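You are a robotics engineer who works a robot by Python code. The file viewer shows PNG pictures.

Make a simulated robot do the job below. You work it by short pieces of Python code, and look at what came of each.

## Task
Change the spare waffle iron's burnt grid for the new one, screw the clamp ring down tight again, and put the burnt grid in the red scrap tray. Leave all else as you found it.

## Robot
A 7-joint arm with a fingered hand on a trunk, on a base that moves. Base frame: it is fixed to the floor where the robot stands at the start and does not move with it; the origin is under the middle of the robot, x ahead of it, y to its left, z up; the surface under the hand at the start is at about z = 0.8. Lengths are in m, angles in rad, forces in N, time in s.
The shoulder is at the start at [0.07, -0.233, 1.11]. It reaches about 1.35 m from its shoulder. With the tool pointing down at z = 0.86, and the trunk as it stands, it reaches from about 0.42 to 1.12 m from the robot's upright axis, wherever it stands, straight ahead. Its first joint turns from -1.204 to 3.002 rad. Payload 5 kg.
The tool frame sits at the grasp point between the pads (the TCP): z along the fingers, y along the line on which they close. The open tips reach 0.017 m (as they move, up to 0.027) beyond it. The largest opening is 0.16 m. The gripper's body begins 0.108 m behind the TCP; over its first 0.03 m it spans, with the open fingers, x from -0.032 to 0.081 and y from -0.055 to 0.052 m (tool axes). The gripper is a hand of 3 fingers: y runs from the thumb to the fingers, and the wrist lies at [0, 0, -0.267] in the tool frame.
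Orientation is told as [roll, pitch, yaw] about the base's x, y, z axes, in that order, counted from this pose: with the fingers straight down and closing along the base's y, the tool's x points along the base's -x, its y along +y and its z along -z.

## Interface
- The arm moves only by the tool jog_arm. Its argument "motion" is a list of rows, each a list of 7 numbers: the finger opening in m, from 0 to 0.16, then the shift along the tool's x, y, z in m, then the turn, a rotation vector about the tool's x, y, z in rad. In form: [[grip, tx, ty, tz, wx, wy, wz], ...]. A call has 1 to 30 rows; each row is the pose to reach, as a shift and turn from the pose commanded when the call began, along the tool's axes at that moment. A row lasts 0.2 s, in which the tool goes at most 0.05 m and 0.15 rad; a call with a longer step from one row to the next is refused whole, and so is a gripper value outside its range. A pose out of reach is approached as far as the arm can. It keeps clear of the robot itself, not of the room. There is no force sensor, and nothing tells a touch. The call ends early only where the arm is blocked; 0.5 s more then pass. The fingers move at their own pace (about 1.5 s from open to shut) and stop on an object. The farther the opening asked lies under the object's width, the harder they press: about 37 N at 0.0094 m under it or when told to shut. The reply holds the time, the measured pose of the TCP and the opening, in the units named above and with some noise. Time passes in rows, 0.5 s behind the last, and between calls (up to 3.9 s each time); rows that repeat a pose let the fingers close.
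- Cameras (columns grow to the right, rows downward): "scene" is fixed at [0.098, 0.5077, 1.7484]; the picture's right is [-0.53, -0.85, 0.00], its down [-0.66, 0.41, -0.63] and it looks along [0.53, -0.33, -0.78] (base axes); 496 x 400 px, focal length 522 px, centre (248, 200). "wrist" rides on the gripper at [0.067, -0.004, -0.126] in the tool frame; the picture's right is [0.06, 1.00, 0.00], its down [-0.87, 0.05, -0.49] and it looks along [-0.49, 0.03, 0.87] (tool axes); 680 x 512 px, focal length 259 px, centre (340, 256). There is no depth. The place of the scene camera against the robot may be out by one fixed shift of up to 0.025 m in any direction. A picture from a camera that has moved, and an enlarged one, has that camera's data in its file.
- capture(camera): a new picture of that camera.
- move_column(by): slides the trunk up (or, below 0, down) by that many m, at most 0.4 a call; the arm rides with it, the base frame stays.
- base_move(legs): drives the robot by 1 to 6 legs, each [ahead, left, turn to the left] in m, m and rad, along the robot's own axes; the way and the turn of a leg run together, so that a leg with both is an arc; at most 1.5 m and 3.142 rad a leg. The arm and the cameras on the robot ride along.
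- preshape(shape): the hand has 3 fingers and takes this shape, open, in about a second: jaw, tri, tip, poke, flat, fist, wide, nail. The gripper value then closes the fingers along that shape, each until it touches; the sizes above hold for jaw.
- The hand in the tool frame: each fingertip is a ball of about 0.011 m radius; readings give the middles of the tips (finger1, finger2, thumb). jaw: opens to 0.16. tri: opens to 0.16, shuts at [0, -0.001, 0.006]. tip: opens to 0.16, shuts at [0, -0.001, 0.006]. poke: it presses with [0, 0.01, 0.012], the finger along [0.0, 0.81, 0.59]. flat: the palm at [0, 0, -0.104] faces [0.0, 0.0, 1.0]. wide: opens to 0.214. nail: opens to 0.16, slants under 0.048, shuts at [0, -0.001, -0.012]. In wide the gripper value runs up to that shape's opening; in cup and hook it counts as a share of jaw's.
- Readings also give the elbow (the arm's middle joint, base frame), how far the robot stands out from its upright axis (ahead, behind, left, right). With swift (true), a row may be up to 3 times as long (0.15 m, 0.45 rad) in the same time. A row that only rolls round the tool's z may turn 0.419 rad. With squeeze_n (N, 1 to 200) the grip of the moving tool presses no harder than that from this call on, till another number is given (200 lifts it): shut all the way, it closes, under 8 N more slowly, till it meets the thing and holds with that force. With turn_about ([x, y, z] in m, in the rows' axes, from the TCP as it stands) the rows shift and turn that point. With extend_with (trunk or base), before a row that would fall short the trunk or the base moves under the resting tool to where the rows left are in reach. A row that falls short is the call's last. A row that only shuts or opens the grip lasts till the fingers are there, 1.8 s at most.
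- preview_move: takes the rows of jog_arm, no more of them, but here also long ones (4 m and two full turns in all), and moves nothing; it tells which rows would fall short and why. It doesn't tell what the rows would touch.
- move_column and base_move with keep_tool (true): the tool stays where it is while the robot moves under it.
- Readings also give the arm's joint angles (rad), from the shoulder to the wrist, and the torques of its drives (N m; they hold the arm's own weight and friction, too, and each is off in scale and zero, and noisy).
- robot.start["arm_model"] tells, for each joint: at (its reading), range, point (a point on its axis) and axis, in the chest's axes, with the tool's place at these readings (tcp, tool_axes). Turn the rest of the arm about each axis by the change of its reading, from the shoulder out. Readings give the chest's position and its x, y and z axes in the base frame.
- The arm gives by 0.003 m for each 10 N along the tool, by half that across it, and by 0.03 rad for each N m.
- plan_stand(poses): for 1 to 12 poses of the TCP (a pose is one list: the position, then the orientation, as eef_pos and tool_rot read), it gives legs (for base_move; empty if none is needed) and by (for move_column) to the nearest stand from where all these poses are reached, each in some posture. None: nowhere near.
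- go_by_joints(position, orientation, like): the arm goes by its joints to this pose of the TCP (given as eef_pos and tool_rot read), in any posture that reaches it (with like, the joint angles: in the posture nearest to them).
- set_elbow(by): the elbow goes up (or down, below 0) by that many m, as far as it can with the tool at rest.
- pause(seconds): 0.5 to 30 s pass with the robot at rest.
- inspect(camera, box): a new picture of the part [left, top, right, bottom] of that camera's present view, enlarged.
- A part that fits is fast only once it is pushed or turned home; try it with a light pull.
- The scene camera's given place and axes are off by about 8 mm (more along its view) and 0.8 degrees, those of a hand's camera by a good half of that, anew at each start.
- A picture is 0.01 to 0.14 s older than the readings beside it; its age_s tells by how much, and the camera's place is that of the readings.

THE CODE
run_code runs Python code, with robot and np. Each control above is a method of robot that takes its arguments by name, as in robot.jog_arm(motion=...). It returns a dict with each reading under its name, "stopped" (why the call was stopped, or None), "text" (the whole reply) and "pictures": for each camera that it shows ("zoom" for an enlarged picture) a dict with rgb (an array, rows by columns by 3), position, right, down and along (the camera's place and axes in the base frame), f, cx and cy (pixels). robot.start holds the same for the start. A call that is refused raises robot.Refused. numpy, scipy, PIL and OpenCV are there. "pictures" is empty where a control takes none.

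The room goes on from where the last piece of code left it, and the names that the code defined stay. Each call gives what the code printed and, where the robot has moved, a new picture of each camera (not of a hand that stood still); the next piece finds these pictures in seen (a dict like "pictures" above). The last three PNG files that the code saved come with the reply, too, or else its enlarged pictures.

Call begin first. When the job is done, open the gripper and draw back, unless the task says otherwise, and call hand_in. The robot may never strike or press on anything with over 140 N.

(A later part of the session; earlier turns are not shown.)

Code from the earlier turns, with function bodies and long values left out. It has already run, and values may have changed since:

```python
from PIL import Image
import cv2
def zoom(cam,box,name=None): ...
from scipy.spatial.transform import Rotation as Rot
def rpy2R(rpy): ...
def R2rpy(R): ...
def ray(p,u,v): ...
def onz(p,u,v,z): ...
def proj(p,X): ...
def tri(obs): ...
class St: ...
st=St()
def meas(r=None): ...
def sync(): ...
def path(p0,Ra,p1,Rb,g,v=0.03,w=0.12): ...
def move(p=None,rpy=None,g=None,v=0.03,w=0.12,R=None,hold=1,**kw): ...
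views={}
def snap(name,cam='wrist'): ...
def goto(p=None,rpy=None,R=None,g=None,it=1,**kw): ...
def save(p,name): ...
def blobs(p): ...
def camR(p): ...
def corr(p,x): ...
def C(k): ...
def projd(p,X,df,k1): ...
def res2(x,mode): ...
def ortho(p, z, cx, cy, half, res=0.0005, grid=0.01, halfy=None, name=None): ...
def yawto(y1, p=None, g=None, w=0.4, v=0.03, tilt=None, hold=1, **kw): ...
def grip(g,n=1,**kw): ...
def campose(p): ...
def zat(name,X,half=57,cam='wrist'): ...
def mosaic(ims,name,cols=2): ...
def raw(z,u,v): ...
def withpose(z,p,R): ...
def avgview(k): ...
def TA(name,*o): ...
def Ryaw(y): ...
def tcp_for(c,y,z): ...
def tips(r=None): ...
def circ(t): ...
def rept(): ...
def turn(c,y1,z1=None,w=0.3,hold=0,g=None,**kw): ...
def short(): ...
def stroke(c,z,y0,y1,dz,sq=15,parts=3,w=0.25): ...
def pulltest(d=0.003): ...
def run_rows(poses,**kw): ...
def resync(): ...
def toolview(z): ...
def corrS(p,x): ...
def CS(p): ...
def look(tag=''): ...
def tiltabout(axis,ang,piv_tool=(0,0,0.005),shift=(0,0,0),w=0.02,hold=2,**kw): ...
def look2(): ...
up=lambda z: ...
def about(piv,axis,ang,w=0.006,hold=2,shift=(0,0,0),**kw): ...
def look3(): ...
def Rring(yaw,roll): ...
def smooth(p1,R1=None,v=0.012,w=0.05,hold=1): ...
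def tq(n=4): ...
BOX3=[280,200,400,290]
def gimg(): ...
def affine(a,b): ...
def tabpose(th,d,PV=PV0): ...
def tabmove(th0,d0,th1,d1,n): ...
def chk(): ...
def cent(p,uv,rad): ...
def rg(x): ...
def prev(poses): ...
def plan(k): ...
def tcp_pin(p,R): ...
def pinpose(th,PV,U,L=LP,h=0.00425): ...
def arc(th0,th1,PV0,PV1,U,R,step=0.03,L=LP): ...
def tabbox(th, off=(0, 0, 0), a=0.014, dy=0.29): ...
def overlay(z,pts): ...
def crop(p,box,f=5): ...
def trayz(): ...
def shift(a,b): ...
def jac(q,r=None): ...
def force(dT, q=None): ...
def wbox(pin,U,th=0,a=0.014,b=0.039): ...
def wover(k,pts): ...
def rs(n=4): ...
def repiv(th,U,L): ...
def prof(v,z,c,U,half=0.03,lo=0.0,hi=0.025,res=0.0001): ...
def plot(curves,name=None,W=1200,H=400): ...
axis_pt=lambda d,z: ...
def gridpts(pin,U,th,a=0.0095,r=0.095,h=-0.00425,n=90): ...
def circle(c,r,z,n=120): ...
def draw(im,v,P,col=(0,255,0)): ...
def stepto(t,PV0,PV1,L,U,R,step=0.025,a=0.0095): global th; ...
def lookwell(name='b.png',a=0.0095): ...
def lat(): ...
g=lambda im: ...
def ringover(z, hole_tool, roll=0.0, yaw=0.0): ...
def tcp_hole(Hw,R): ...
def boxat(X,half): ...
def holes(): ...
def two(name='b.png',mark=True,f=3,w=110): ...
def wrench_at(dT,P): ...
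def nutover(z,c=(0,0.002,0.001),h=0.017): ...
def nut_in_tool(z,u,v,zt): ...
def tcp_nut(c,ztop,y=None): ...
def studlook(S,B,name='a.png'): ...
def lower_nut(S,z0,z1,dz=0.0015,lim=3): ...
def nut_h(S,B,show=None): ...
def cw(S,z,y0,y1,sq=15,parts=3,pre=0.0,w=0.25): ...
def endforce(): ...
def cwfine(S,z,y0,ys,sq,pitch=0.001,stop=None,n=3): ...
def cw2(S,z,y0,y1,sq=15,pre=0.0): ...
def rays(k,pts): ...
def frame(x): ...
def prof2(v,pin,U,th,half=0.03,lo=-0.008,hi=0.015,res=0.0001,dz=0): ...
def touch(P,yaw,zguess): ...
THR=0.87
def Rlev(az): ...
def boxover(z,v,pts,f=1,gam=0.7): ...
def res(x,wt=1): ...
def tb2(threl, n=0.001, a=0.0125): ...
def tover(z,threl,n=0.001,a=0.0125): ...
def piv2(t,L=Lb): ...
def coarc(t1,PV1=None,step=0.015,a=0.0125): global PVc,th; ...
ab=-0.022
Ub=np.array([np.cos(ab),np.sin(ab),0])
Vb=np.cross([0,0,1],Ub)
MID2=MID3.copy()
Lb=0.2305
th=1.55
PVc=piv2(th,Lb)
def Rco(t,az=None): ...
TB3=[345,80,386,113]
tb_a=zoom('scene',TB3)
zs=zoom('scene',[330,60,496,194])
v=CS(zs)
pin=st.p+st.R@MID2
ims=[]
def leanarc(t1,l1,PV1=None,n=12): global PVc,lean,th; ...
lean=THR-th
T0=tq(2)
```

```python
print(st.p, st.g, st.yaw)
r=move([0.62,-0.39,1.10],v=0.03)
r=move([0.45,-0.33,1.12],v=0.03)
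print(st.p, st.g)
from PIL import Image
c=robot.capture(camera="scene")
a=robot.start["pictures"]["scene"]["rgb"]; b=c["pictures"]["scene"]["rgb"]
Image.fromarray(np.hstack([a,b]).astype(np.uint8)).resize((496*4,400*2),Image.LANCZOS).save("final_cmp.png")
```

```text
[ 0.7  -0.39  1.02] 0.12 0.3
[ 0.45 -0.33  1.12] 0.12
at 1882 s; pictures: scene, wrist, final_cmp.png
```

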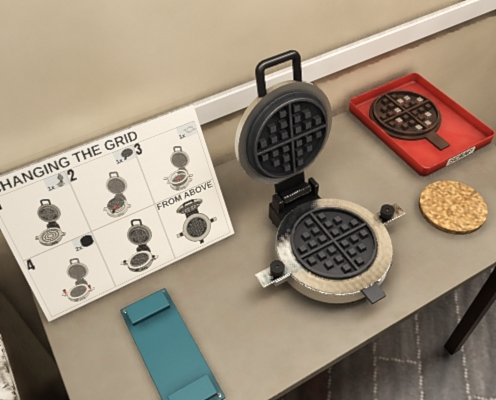

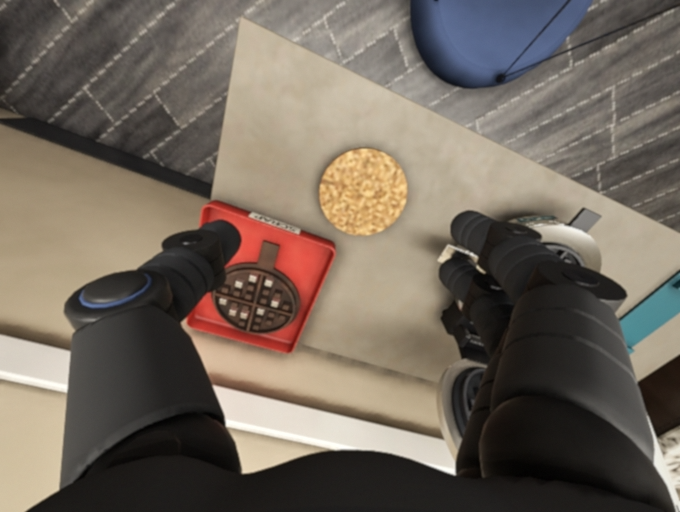

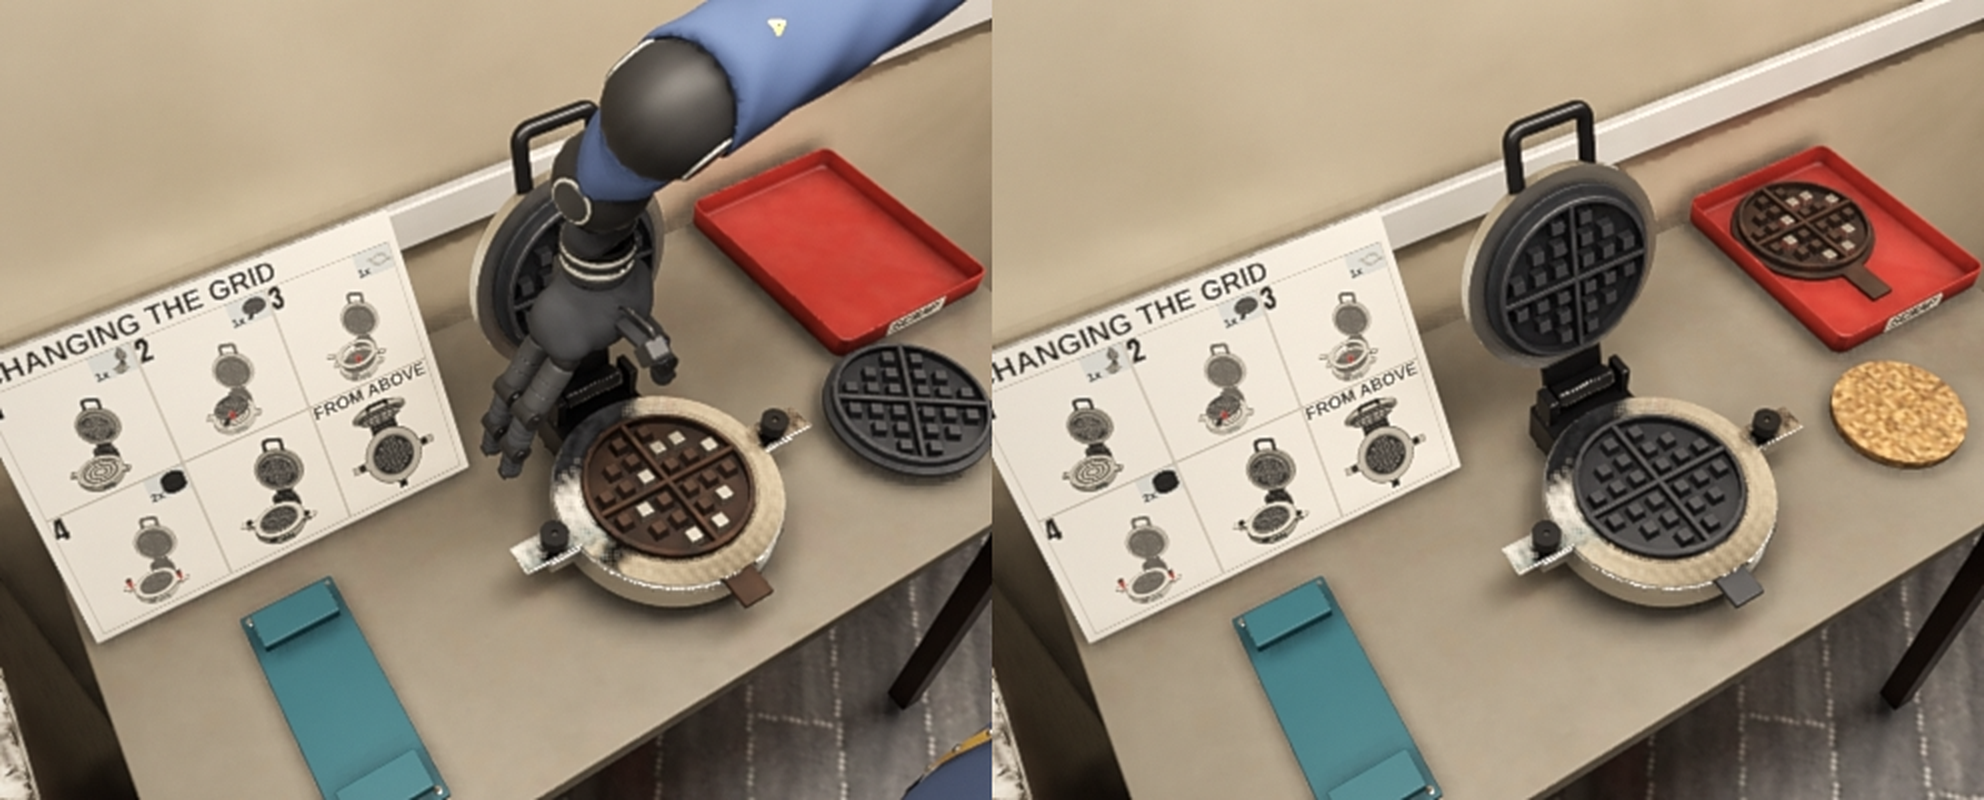

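```python
z1=robot.inspect(camera="scene",box=[245,180,415,317])["pictures"]["zoom"]["rgb"]
z2=robot.inspect(camera="scene",box=[340,62,496,188])["pictures"]["zoom"]["rgb"]
Image.fromarray(z1.astype(np.uint8)).save("f_iron.png"); Image.fromarray(z2.astype(np.uint8)).save("f_tray.png")
```

```text
at 1882 s; pictures: f_iron.png, f_tray.png
```

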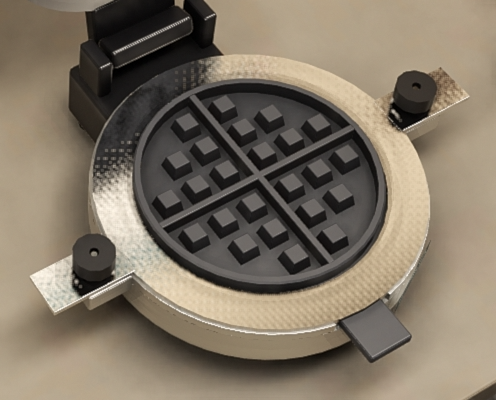

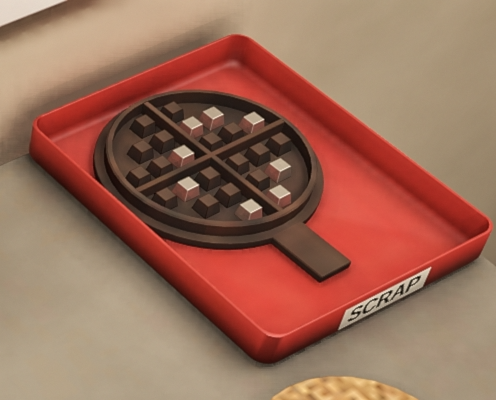

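Request:
hand_in()

```text
Handed in.
```

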